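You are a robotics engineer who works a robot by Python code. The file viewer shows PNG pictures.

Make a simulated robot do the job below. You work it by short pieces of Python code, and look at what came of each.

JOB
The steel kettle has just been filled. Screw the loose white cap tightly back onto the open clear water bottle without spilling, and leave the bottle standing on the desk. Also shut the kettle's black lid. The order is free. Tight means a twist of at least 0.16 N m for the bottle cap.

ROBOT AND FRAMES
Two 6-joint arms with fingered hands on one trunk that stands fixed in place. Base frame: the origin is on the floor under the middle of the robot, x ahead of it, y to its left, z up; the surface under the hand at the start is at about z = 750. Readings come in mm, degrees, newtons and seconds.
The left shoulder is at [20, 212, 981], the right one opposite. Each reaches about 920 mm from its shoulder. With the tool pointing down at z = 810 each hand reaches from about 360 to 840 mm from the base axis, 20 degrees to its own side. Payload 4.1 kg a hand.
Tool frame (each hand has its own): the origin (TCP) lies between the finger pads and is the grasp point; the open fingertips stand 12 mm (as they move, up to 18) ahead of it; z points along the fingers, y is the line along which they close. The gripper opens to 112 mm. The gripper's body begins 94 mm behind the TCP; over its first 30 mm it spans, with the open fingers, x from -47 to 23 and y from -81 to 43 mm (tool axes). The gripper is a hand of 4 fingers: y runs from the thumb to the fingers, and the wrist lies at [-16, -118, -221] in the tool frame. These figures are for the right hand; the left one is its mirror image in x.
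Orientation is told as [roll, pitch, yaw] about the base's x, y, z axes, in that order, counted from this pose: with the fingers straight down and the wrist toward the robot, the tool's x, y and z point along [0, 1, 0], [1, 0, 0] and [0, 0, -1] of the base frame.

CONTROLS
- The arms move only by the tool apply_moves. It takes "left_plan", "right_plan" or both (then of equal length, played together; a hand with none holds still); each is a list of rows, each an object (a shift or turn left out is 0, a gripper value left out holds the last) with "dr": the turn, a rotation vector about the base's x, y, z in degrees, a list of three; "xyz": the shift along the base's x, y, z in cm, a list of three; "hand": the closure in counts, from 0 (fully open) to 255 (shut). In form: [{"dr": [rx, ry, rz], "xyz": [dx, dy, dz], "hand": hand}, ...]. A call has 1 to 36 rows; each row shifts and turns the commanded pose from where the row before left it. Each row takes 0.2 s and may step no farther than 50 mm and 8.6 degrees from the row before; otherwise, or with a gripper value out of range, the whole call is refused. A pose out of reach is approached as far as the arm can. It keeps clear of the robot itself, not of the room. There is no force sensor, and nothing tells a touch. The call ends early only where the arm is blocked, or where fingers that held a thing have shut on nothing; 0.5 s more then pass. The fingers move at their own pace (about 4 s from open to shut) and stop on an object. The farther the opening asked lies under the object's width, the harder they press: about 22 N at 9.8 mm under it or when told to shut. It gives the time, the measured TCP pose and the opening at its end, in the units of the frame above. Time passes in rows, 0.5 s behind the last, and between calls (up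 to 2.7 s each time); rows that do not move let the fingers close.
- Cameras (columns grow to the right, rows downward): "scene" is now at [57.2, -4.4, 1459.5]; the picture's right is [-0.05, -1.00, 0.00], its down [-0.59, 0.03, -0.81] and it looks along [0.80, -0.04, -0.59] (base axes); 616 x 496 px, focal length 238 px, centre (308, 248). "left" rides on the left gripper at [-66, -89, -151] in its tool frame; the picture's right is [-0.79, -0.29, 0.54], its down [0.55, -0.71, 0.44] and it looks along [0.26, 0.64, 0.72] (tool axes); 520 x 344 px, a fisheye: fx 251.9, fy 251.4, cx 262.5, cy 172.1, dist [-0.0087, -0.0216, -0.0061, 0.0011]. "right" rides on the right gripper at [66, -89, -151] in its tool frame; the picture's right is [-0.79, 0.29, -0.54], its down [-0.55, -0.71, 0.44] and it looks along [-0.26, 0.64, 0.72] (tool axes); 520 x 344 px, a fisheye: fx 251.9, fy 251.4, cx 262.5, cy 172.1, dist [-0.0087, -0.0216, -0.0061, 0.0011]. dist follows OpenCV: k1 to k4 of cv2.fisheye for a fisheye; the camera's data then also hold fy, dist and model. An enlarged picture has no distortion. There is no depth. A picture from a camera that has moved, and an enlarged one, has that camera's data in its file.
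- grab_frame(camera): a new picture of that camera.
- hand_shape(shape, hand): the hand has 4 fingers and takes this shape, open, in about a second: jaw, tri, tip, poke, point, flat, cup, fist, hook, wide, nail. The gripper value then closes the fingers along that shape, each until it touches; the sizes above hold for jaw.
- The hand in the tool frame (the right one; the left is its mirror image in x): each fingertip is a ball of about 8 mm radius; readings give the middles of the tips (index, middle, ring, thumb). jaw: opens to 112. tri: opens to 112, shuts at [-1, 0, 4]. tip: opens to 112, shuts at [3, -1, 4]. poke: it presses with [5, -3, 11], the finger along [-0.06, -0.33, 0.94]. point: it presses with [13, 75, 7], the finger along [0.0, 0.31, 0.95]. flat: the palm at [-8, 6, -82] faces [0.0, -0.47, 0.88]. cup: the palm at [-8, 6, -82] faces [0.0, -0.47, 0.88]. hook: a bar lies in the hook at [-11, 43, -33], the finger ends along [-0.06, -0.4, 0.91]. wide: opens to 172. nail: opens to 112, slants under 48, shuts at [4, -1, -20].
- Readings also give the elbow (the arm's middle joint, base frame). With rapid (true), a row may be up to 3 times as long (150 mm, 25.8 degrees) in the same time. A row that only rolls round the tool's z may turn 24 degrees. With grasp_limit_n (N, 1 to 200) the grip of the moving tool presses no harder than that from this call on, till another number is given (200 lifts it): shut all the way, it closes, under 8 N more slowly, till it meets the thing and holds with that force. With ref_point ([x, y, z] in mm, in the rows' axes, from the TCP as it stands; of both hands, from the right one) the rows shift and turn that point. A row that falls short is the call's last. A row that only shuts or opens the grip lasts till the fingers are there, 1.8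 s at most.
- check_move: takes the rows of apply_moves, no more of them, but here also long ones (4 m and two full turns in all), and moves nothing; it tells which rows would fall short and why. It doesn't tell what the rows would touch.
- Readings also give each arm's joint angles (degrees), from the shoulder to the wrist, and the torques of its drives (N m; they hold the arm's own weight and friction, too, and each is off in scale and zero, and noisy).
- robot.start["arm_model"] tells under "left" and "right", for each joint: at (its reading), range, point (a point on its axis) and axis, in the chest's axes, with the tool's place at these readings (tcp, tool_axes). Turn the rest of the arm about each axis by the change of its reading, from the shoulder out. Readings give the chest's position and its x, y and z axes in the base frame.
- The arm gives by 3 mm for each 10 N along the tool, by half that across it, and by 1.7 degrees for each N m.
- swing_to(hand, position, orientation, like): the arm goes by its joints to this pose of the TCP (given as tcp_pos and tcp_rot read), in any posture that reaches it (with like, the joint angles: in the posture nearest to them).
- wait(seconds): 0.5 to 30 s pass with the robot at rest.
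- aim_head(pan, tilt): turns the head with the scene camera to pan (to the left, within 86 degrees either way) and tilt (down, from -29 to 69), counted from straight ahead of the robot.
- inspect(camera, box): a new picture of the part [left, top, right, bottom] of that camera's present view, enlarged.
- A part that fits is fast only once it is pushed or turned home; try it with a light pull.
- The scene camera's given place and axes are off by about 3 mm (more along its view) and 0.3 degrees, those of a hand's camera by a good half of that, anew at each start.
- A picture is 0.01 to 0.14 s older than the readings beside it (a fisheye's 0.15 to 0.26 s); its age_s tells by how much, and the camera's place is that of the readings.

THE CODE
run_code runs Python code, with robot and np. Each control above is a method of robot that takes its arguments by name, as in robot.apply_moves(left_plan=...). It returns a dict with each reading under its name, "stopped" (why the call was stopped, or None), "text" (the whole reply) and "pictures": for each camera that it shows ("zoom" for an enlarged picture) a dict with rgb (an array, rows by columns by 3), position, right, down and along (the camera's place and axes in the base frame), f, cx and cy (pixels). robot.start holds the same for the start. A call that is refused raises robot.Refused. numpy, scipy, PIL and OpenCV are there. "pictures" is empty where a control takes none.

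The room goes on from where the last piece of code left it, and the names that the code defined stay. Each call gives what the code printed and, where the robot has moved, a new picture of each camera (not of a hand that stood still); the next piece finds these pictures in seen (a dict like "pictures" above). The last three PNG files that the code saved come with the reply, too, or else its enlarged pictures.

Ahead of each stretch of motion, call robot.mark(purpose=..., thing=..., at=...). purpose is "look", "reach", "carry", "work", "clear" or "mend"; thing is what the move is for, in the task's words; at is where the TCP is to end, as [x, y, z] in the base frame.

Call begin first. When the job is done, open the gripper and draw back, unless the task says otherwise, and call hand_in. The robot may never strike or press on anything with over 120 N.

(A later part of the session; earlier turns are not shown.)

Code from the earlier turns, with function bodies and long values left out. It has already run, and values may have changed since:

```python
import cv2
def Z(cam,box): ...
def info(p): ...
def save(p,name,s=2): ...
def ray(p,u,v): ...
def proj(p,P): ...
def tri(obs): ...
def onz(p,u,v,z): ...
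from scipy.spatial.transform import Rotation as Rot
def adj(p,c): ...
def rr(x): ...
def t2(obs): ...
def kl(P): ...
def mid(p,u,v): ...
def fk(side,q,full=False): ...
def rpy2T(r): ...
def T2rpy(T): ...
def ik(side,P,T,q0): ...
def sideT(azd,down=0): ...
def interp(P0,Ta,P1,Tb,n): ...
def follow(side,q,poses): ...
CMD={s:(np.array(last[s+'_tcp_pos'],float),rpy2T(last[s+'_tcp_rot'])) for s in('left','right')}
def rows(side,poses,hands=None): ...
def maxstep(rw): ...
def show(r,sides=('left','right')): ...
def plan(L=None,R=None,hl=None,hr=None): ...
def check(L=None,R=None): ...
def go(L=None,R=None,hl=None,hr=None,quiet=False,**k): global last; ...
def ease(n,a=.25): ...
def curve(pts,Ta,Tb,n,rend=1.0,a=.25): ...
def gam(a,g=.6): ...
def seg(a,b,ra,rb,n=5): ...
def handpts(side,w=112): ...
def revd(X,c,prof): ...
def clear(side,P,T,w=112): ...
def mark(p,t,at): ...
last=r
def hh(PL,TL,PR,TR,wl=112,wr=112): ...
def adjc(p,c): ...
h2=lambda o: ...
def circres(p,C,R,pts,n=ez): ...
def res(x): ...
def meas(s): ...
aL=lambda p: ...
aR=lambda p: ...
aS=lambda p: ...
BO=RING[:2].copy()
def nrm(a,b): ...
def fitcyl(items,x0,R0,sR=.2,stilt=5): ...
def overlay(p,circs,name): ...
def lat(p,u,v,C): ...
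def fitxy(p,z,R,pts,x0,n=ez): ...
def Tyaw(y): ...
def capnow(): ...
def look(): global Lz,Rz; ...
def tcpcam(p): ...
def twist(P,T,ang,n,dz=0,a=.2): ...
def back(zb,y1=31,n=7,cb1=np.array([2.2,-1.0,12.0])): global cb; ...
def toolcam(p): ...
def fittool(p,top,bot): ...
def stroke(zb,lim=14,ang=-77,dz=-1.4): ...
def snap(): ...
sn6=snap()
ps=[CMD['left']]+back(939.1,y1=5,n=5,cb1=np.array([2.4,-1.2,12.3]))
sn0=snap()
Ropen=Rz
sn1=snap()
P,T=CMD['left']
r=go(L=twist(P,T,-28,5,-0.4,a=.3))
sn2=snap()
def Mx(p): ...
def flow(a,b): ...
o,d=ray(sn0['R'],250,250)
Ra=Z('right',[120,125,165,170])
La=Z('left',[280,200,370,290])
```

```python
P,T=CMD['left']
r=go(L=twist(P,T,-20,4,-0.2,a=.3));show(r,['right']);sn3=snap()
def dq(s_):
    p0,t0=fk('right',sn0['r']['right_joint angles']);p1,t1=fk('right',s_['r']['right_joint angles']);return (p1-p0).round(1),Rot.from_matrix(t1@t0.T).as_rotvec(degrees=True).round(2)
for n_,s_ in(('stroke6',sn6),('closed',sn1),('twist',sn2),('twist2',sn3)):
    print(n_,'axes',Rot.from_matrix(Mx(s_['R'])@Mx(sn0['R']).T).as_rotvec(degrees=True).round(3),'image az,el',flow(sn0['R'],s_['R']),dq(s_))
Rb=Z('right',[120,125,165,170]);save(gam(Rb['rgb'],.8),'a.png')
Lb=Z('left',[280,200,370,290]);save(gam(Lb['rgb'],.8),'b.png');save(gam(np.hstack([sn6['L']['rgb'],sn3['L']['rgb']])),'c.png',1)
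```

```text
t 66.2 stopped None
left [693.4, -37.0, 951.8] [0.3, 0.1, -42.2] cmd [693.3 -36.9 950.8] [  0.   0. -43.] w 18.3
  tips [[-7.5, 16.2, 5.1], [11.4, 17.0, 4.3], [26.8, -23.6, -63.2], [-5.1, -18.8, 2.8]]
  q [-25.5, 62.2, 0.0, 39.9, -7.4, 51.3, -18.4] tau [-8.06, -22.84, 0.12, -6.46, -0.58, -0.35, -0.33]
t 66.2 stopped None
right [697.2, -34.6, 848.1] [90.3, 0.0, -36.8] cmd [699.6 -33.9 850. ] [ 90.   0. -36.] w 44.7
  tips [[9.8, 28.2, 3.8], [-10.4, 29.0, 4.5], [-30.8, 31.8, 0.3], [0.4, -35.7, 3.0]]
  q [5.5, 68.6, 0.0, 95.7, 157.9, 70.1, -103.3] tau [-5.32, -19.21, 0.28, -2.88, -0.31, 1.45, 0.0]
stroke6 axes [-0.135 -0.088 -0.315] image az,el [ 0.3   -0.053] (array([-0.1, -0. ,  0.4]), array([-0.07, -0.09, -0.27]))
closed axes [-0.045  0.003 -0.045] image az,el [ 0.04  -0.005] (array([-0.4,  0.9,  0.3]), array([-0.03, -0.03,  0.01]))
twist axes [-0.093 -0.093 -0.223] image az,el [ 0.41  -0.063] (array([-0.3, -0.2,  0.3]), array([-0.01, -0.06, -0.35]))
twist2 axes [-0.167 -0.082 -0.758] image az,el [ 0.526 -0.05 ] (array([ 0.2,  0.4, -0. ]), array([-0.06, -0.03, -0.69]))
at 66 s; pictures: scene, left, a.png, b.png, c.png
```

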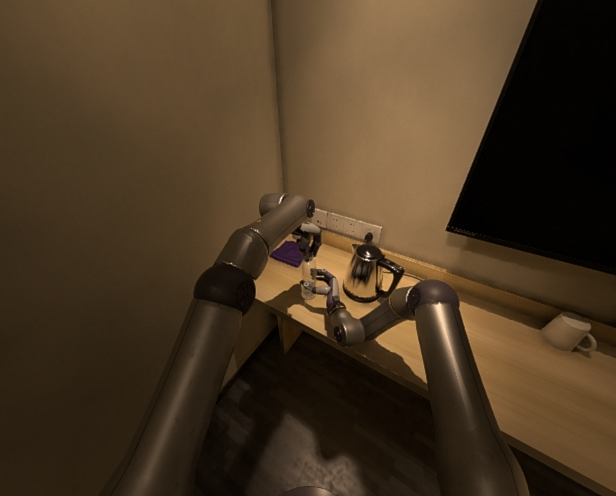

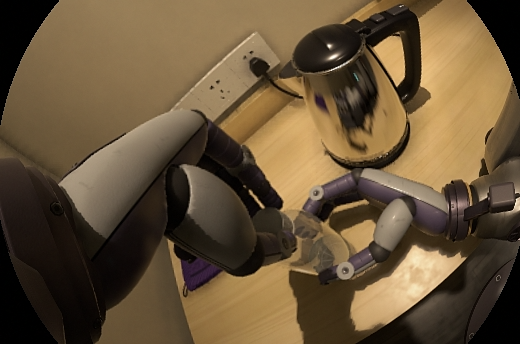

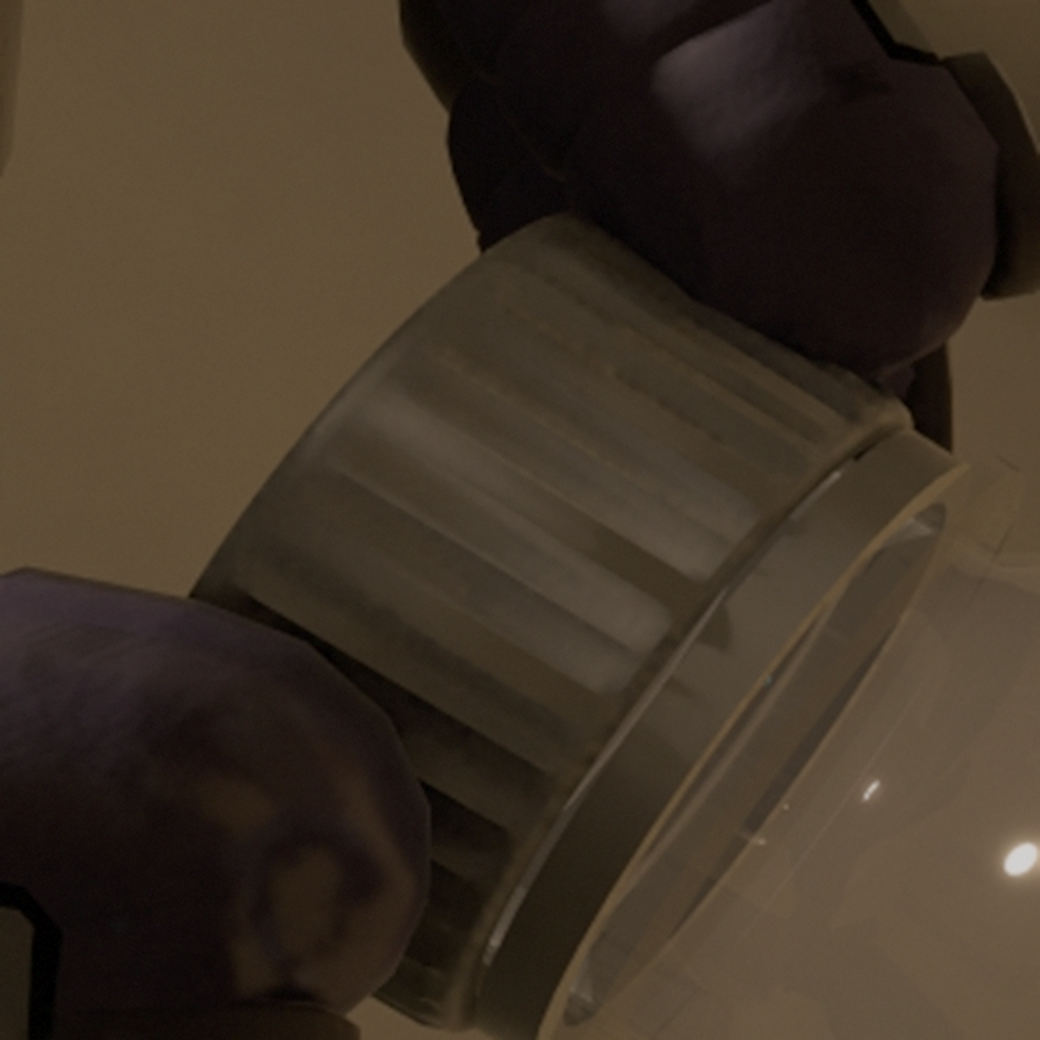

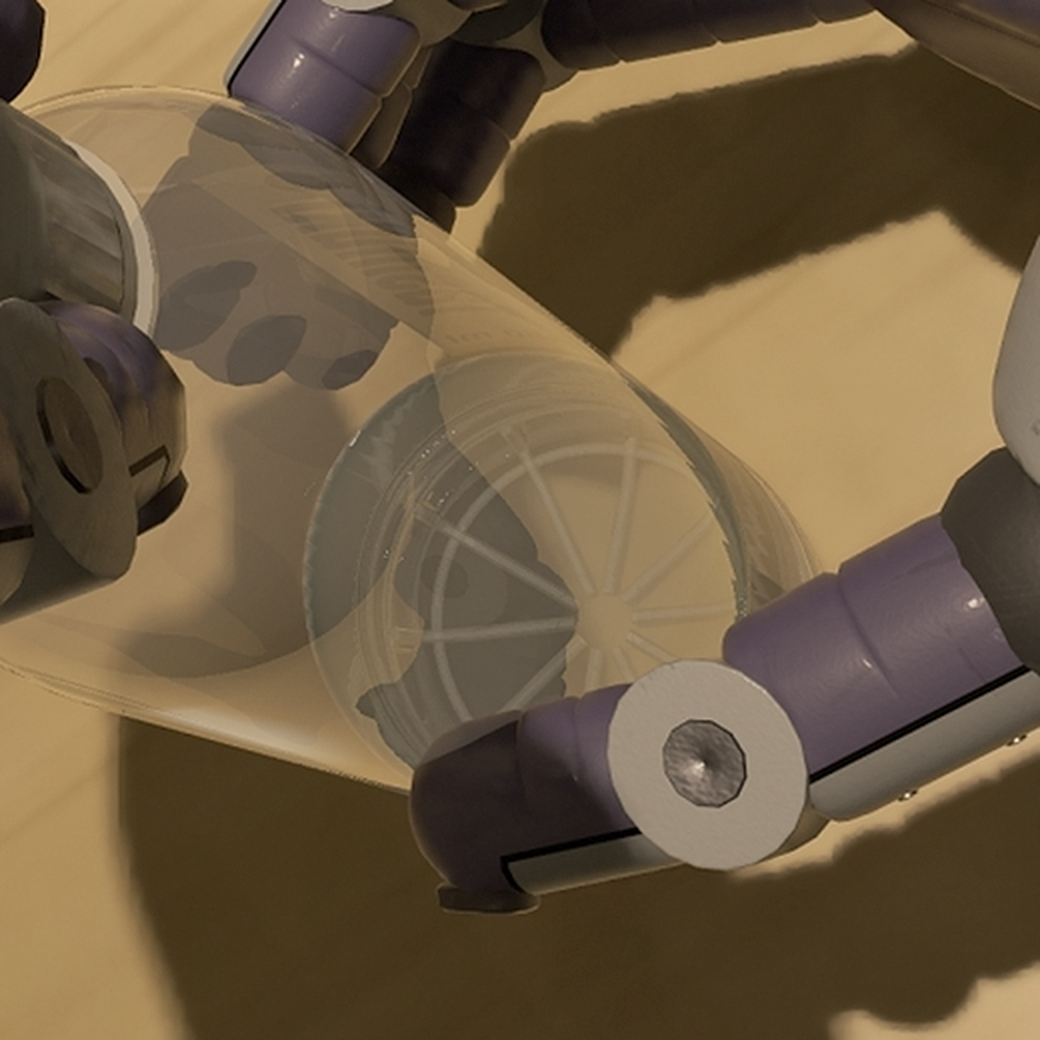

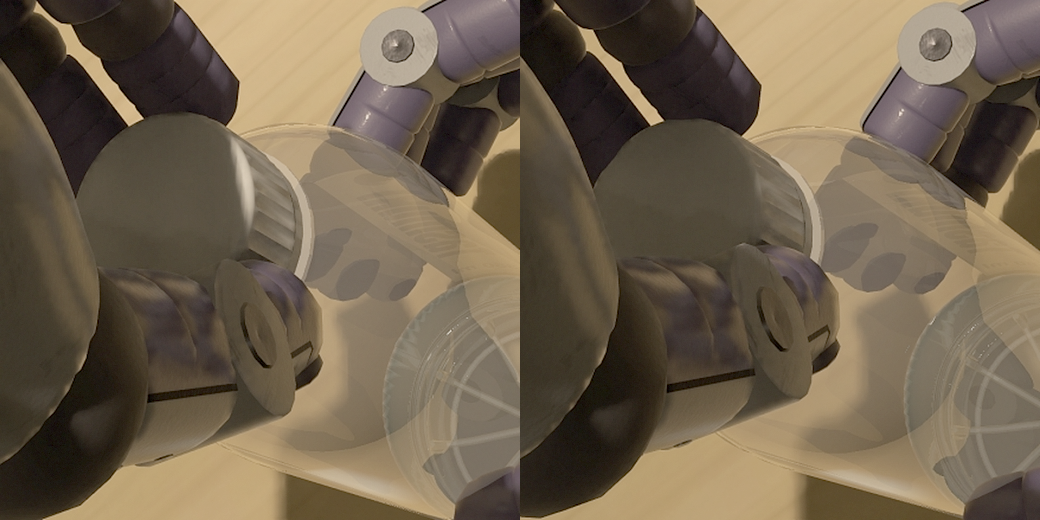

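```python
BO=np.array([693.6,-35.6])
Pl,Tl=CMD['left'];Pr,Tr=CMD['right']
PLe=np.array([560,110,1070.]);TLe=rpy2T([0,0,-15])
oL=[(Pl,Tl)]+curve([Pl,Pl+[0,0,60],Pl+[-20,20,80],PLe],Tl,TLe,12,rend=.5,a=.35)
PRe=np.array([545,-140,925.])
oR=curve([Pr,[650,-78,850],[590,-105,865],PRe],Tr,sideT(60,12),11,a=.3)
for (q,e),a in zip(follow('left',last['left_joint angles'],oL),oL):print(a[0].round(0),q.round(0),round(e,1),clear('left',*a,55),hh(*a,Pr,Tr))
for (q,e),a in zip(follow('right',last['right_joint angles'],oR),oR):print(a[0].round(0),q.round(0),round(e,1),clear('right',*a,100),hh(*oL[-1],*a))
check(L=oL);check(R=oR)
```

```text
[693. -37. 951.] [-25.  63.   0.  38.  -6.  53. -20.] 0.0 {'kettle': 119, 'handle': 193, 'bottle': 12, 'desk': 188} 66
[693. -37. 955.] [-25.  63.   0.  38.  -7.  53. -19.] 0.0 {'kettle': 121, 'handle': 194, 'bottle': 13, 'desk': 192} 70
[693. -36. 966.] [-26.  62.   0.  38.  -9.  53. -15.] 0.0 {'kettle': 126, 'handle': 199, 'bottle': 18, 'desk': 203} 81
[690. -33. 985.] [-27.  59.   0.  41. -13.  52.  -8.] 0.0 {'kettle': 136, 'handle': 208, 'bottle': 28, 'desk': 222} 100
[ 679.  -22. 1007.] [-28.  54.   0.  49. -19.  50.   2.] 0.0 {'kettle': 156, 'handle': 226, 'bottle': 45, 'desk': 244} 125
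[ 661.   -2. 1025.] [-29.  47.   0.  61. -27.  46.  15.] 0.0 {'kettle': 186, 'handle': 252, 'bottle': 63, 'desk': 262} 148
[ 641.   20. 1037.] [-30.  41.   0.  72. -35.  44.  29.] 0.0 {'kettle': 217, 'handle': 280, 'bottle': 79, 'desk': 274} 158
[ 621.   42. 1047.] [-29.  36.   0.  79. -36.  42.  30.] 0.0 {'kettle': 245, 'handle': 305, 'bottle': 101, 'desk': 284} 177
[ 600.   65. 1055.] [-28.  31.   0.  85. -36.  41.  30.] 0.0 {'kettle': 274, 'handle': 332, 'bottle': 126, 'desk': 292} 188
[ 582.   85. 1062.] [-28.  27.   0.  90. -36.  40.  30.] 0.0 {'kettle': 298, 'handle': 355, 'bottle': 149, 'desk': 299} 198
[ 570.   99. 1067.] [-27.  24.   0.  92. -36.  40.  29.] 0.0 {'kettle': 316, 'handle': 371, 'bottle': 165, 'desk': 304} 207
[ 562.  107. 1069.] [-27.  22.   0.  94. -36.  40.  29.] 0.0 {'kettle': 327, 'handle': 381, 'bottle': 176, 'desk': 306} 213
[ 560.  110. 1070.] [-27.  22.   0.  95. -36.  40.  28.] 0.0 {'kettle': 330, 'handle': 385, 'bottle': 179, 'desk': 307} 215
[696. -37. 850.] [   6.   68.    0.   96.  157.   69. -103.] 0.0 {'kettle': 48, 'handle': 147, 'bottle': 16, 'desk': 39} 215
[687. -44. 850.] [   7.   67.    0.   98.  155.   70. -104.] 0.0 {'kettle': 43, 'handle': 140, 'bottle': 21, 'desk': 42} 217
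[671. -57. 852.] [   9.   64.    0.  102.  153.   70. -105.] 0.0 {'kettle': 39, 'handle': 128, 'bottle': 21, 'desk': 48} 220
[649. -72. 856.] [  11.   61.    0.  108.  151.   71. -106.] 0.0 {'kettle': 35, 'handle': 115, 'bottle': 28, 'desk': 58} 225
[627. -86. 862.] [  13.   58.    0.  113.  149.   71. -108.] 0.0 {'kettle': 33, 'handle': 107, 'bottle': 43, 'desk': 67} 230
[ 606. -100.  872.] [  15.   54.    0.  117.  146.   71. -109.] 0.0 {'kettle': 37, 'handle': 102, 'bottle': 60, 'desk': 77} 235
[ 585. -112.  885.] [  17.   50.    0.  122.  144.   70. -109.] 0.0 {'kettle': 46, 'handle': 98, 'bottle': 79, 'desk': 90} 240
[ 567. -124.  900.] [  18.   45.    0.  125.  142.   68. -109.] 0.0 {'kettle': 58, 'handle': 96, 'bottle': 98, 'desk': 105} 244
[ 554. -133.  913.] [  19.   41.    0.  128.  140.   66. -109.] 0.0 {'kettle': 68, 'handle': 96, 'bottle': 113, 'desk': 118} 248
[ 547. -138.  922.] [  20.   39.    0.  129.  139.   64. -108.] 0.0 {'kettle': 74, 'handle': 96, 'bottle': 123, 'desk': 127} 250
[ 545. -140.  925.] [  20.   38.    0.  129.  139.   63. -108.] 0.0 {'kettle': 76, 'handle': 96, 'bottle': 126, 'desk': 130} 251
{'left_plan': (13, (np.float64(32.3), np.float64(7.2)))}
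every row is in reach
left fingertips at the last pose, as now bent (base frame): [[573.0, 97.0, 1065.0], [578.0, 115.0, 1066.0], [543.0, 140.0, 1134.0], [539.0, 108.0, 1068.0]]
{'right_plan': (11, (np.float64(27.0), np.float64(1.7)))}
every row is in reach
right fingertips at the last pose, as now bent (base frame): [[572.0, -150.0, 932.0], [571.0, -154.0, 912.0], [569.0, -162.0, 894.0], [515.0, -120.0, 923.0]]
at 66 s; pictures: scene
```

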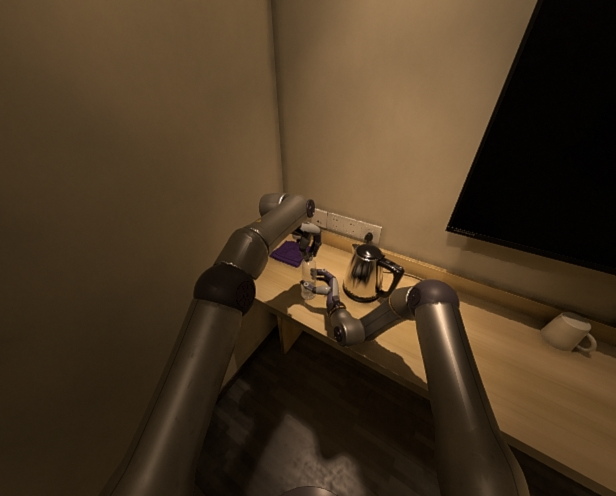

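```python
mark("clear","white cap",PLe)
r=go(L=oL,R=[CMD['right']]*13,hl=[155]+[0]*12,hr=[None]*4+[0]*9)
save(gam(Z('right',[100,105,190,195])['rgb']),'a.png');save(Z('scene',[265,235,345,315]),'b.png')
```

```text
t 70.8 stopped None
left [559.5, 107.0, 1070.1] [0.4, 0.2, -15.1] cmd [ 560.  110. 1070.] [  0.   0. -15.] w 110.4
  tips [[-12.6, 63.4, 4.3], [12.0, 63.9, 3.9], [26.8, -21.0, -46.9], [0.2, -64.1, 2.4]]
  q [-26.9, 22.1, 0.0, 94.4, -36.3, 39.9, 28.8] tau [-5.77, -13.55, 0.15, -8.02, -0.9, -0.7, 0.0]
right [696.9, -34.7, 848.0] [90.4, 0.0, -36.2] cmd [699.6 -33.9 850. ] [ 90.   0. -36.] w 110.0
  tips [[11.8, 61.7, 4.3], [-10.8, 63.7, 4.8], [-34.4, 64.1, 0.0], [0.7, -64.4, 2.0]]
  q [5.8, 68.5, 0.0, 95.3, 156.8, 69.5, -102.7] tau [-5.54, -19.78, 0.43, -3.12, -0.08, 1.75, -0.02]
at 71 s; pictures: scene, right, left, a.png, b.png
```

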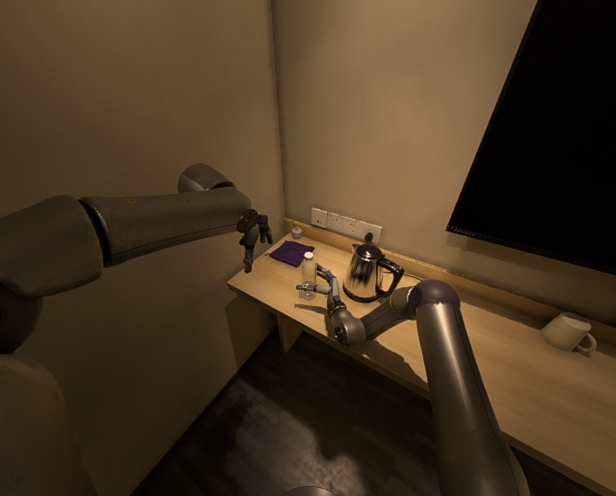

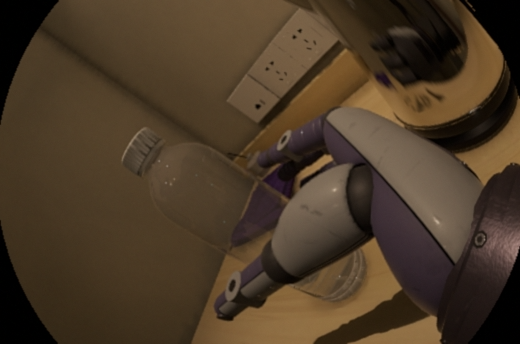

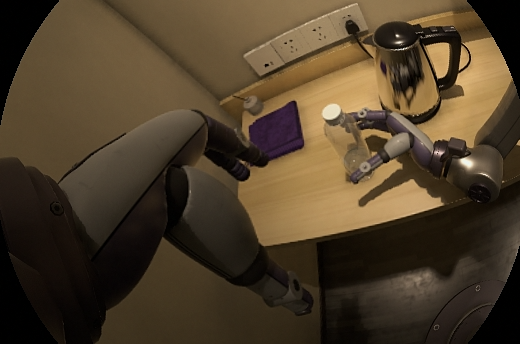

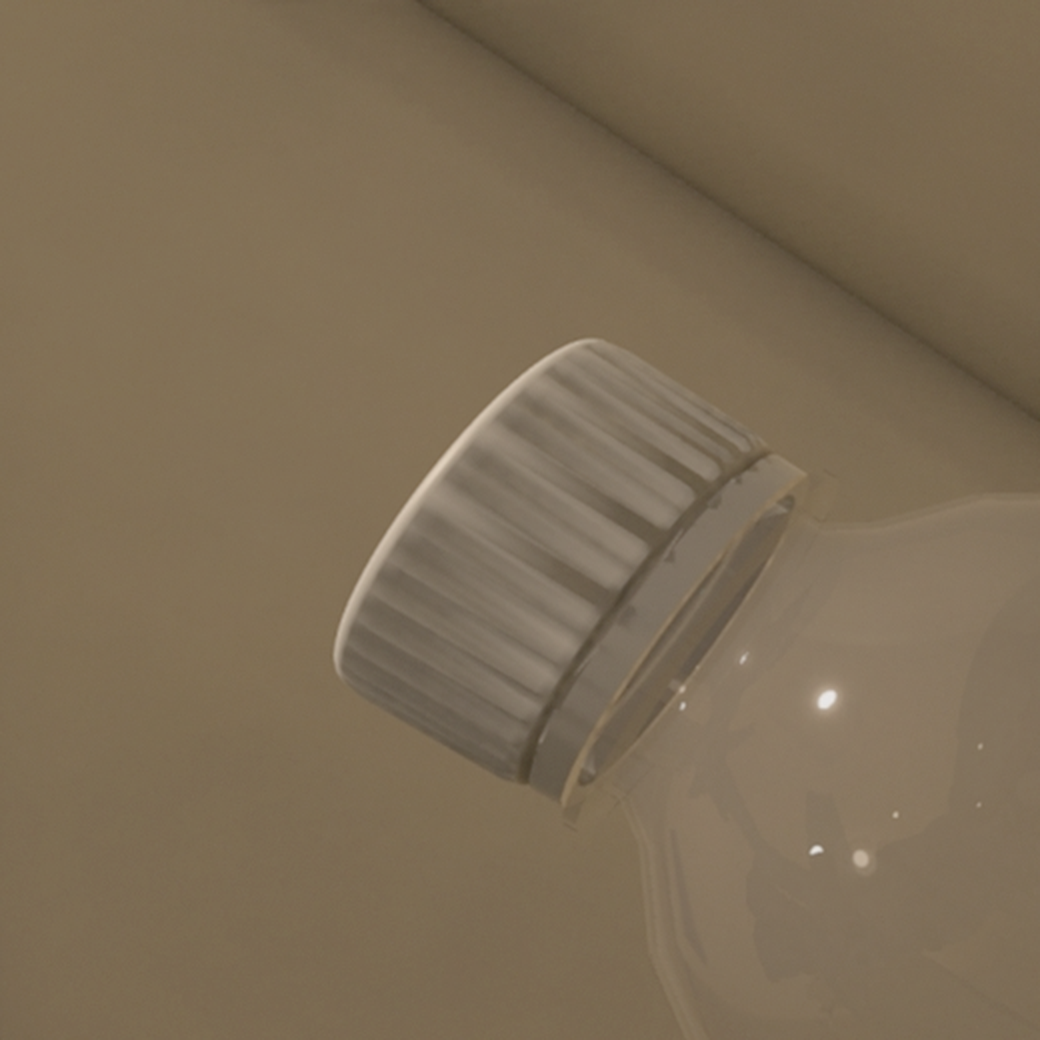

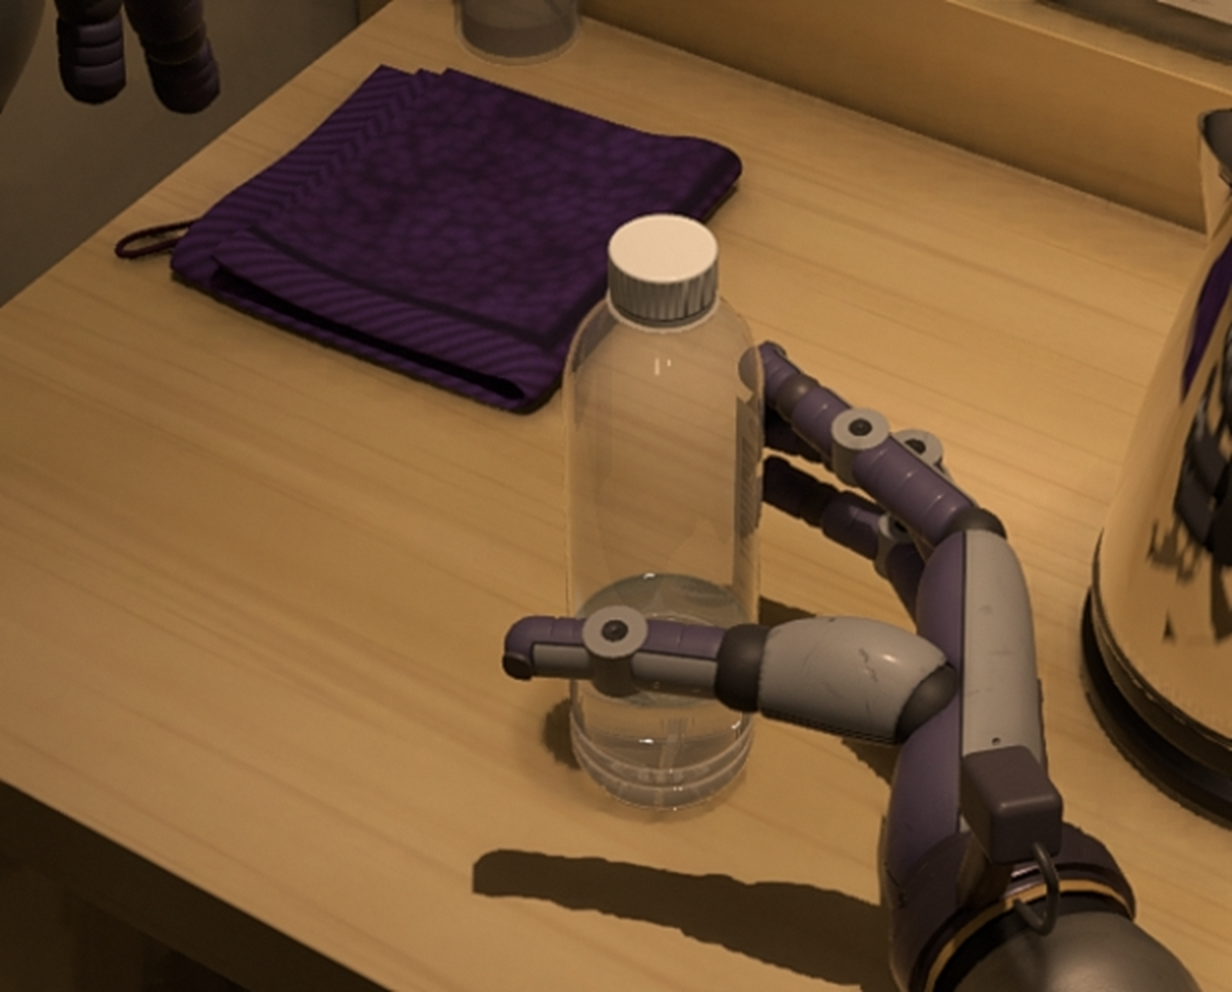

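```python
mark("clear","clear water bottle",PRe)
r=go(R=oR,hr=0)
save(Z('scene',[255,205,425,335]),'a.png');save(gam(Z('left',[360,10,470,90])['rgb'],.8),'b.png');save(Z('scene',[330,220,420,310]),'c.png')
```

```text
t 73.5 stopped None
right [545.4, -140.8, 924.7] [78.1, -0.2, -30.2] cmd [ 545. -140.  925.] [ 78.   0. -30.] w 110.0
  tips [[11.8, 61.7, 4.3], [-10.8, 63.7, 4.8], [-34.4, 64.1, 0.0], [0.7, -64.4, 2.0]]
  q [20.3, 38.3, 0.0, 129.2, 138.7, 64.1, -108.1] tau [-3.9, -15.69, 0.45, -2.29, -0.14, 1.63, 0.05]
at 73 s; pictures: scene, right, a.png, b.png, c.png
```

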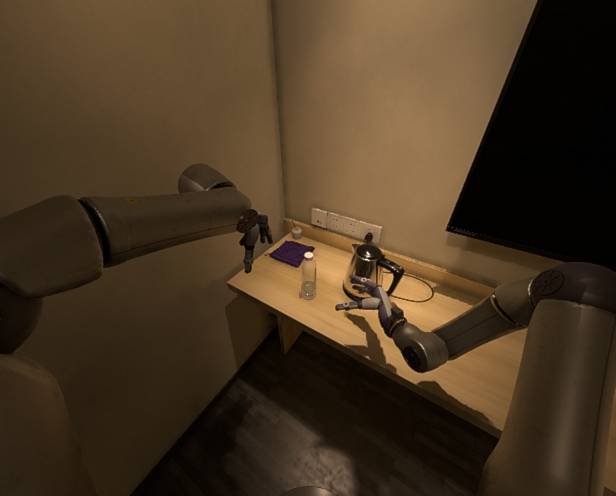

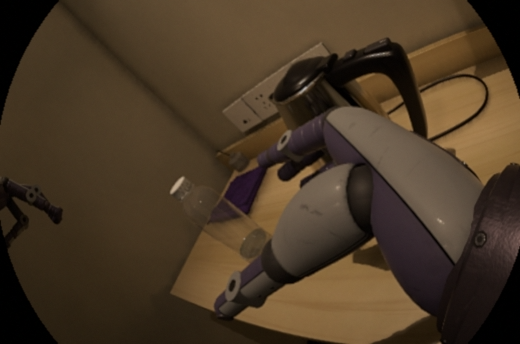

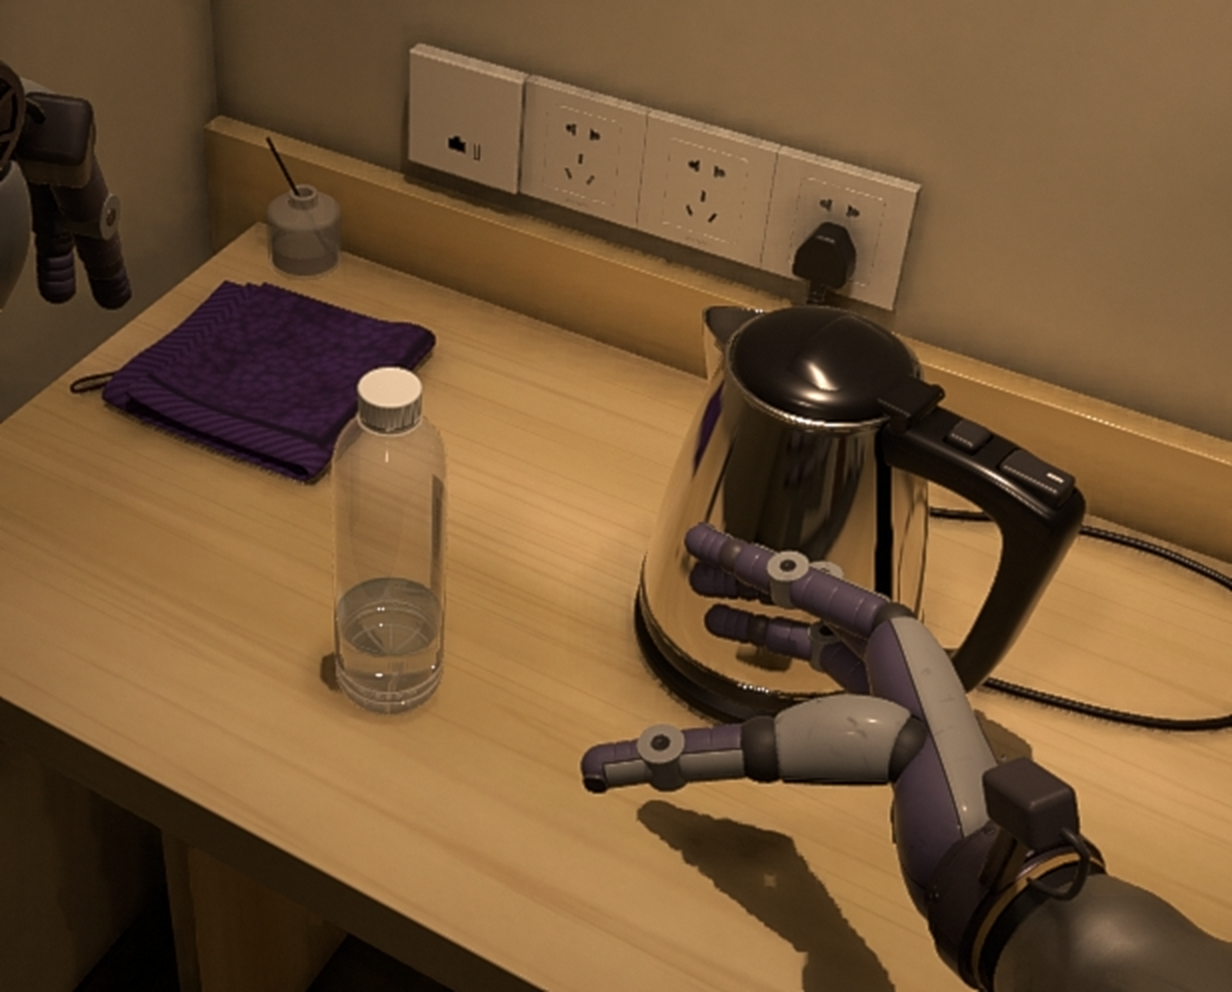

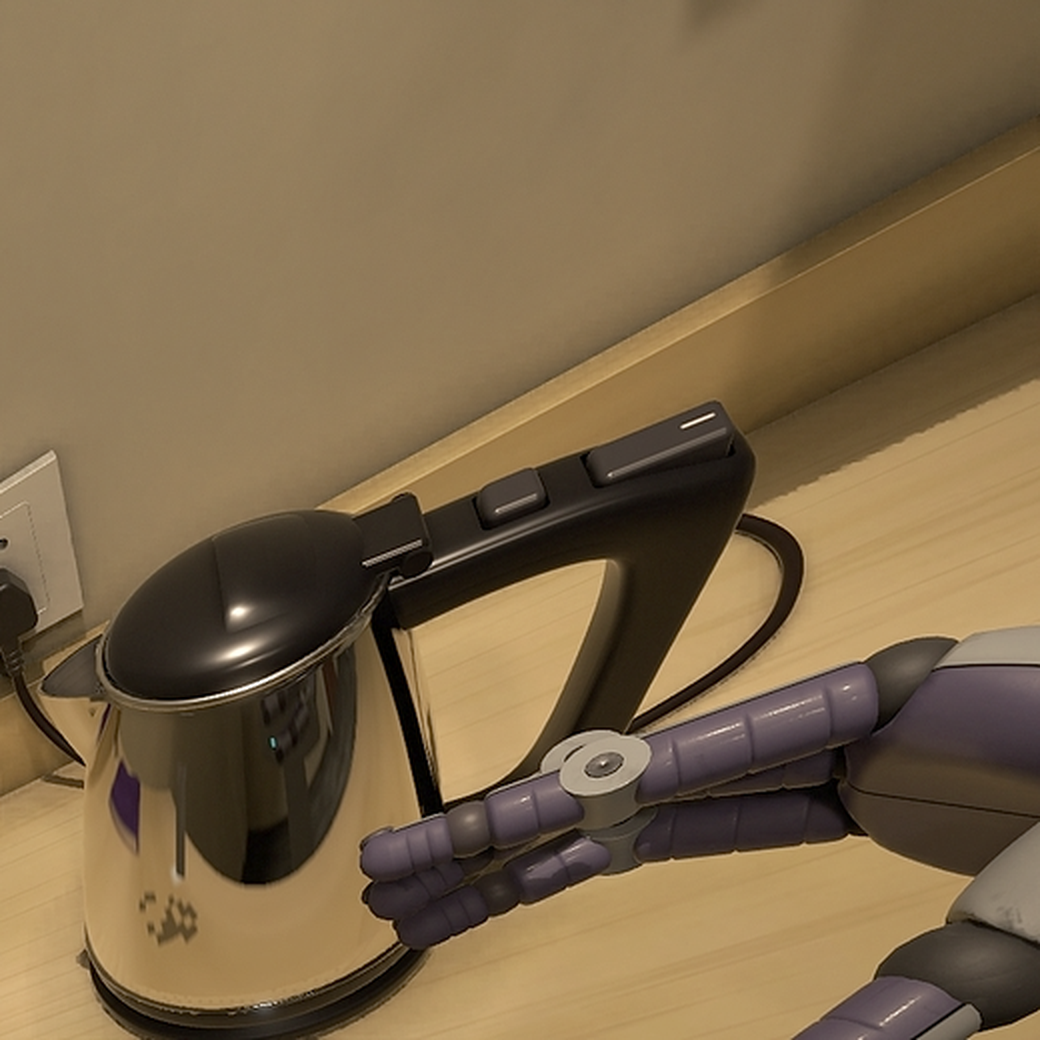

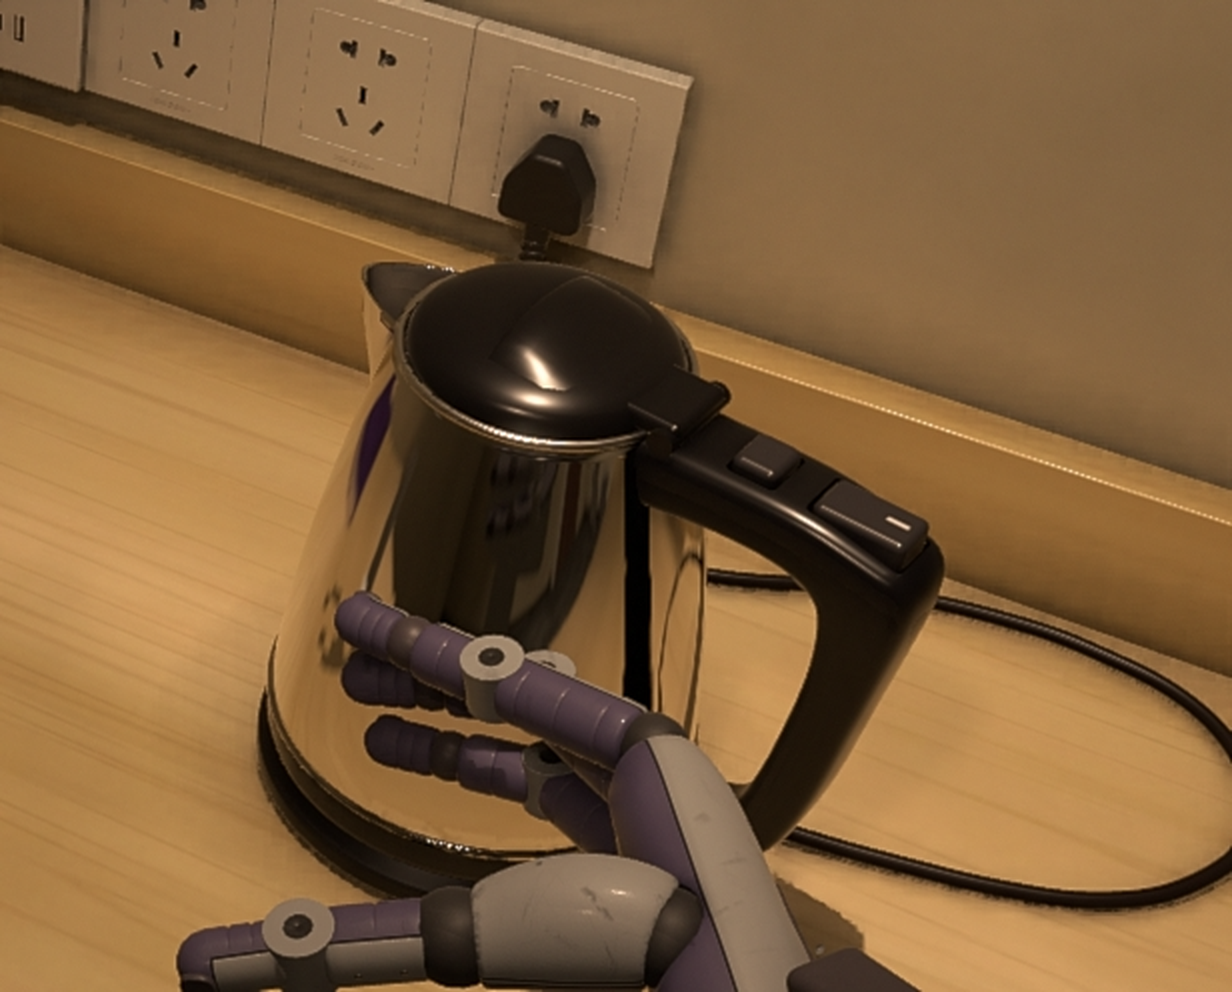

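Request:
hand_in()

```text
Handed in.
```

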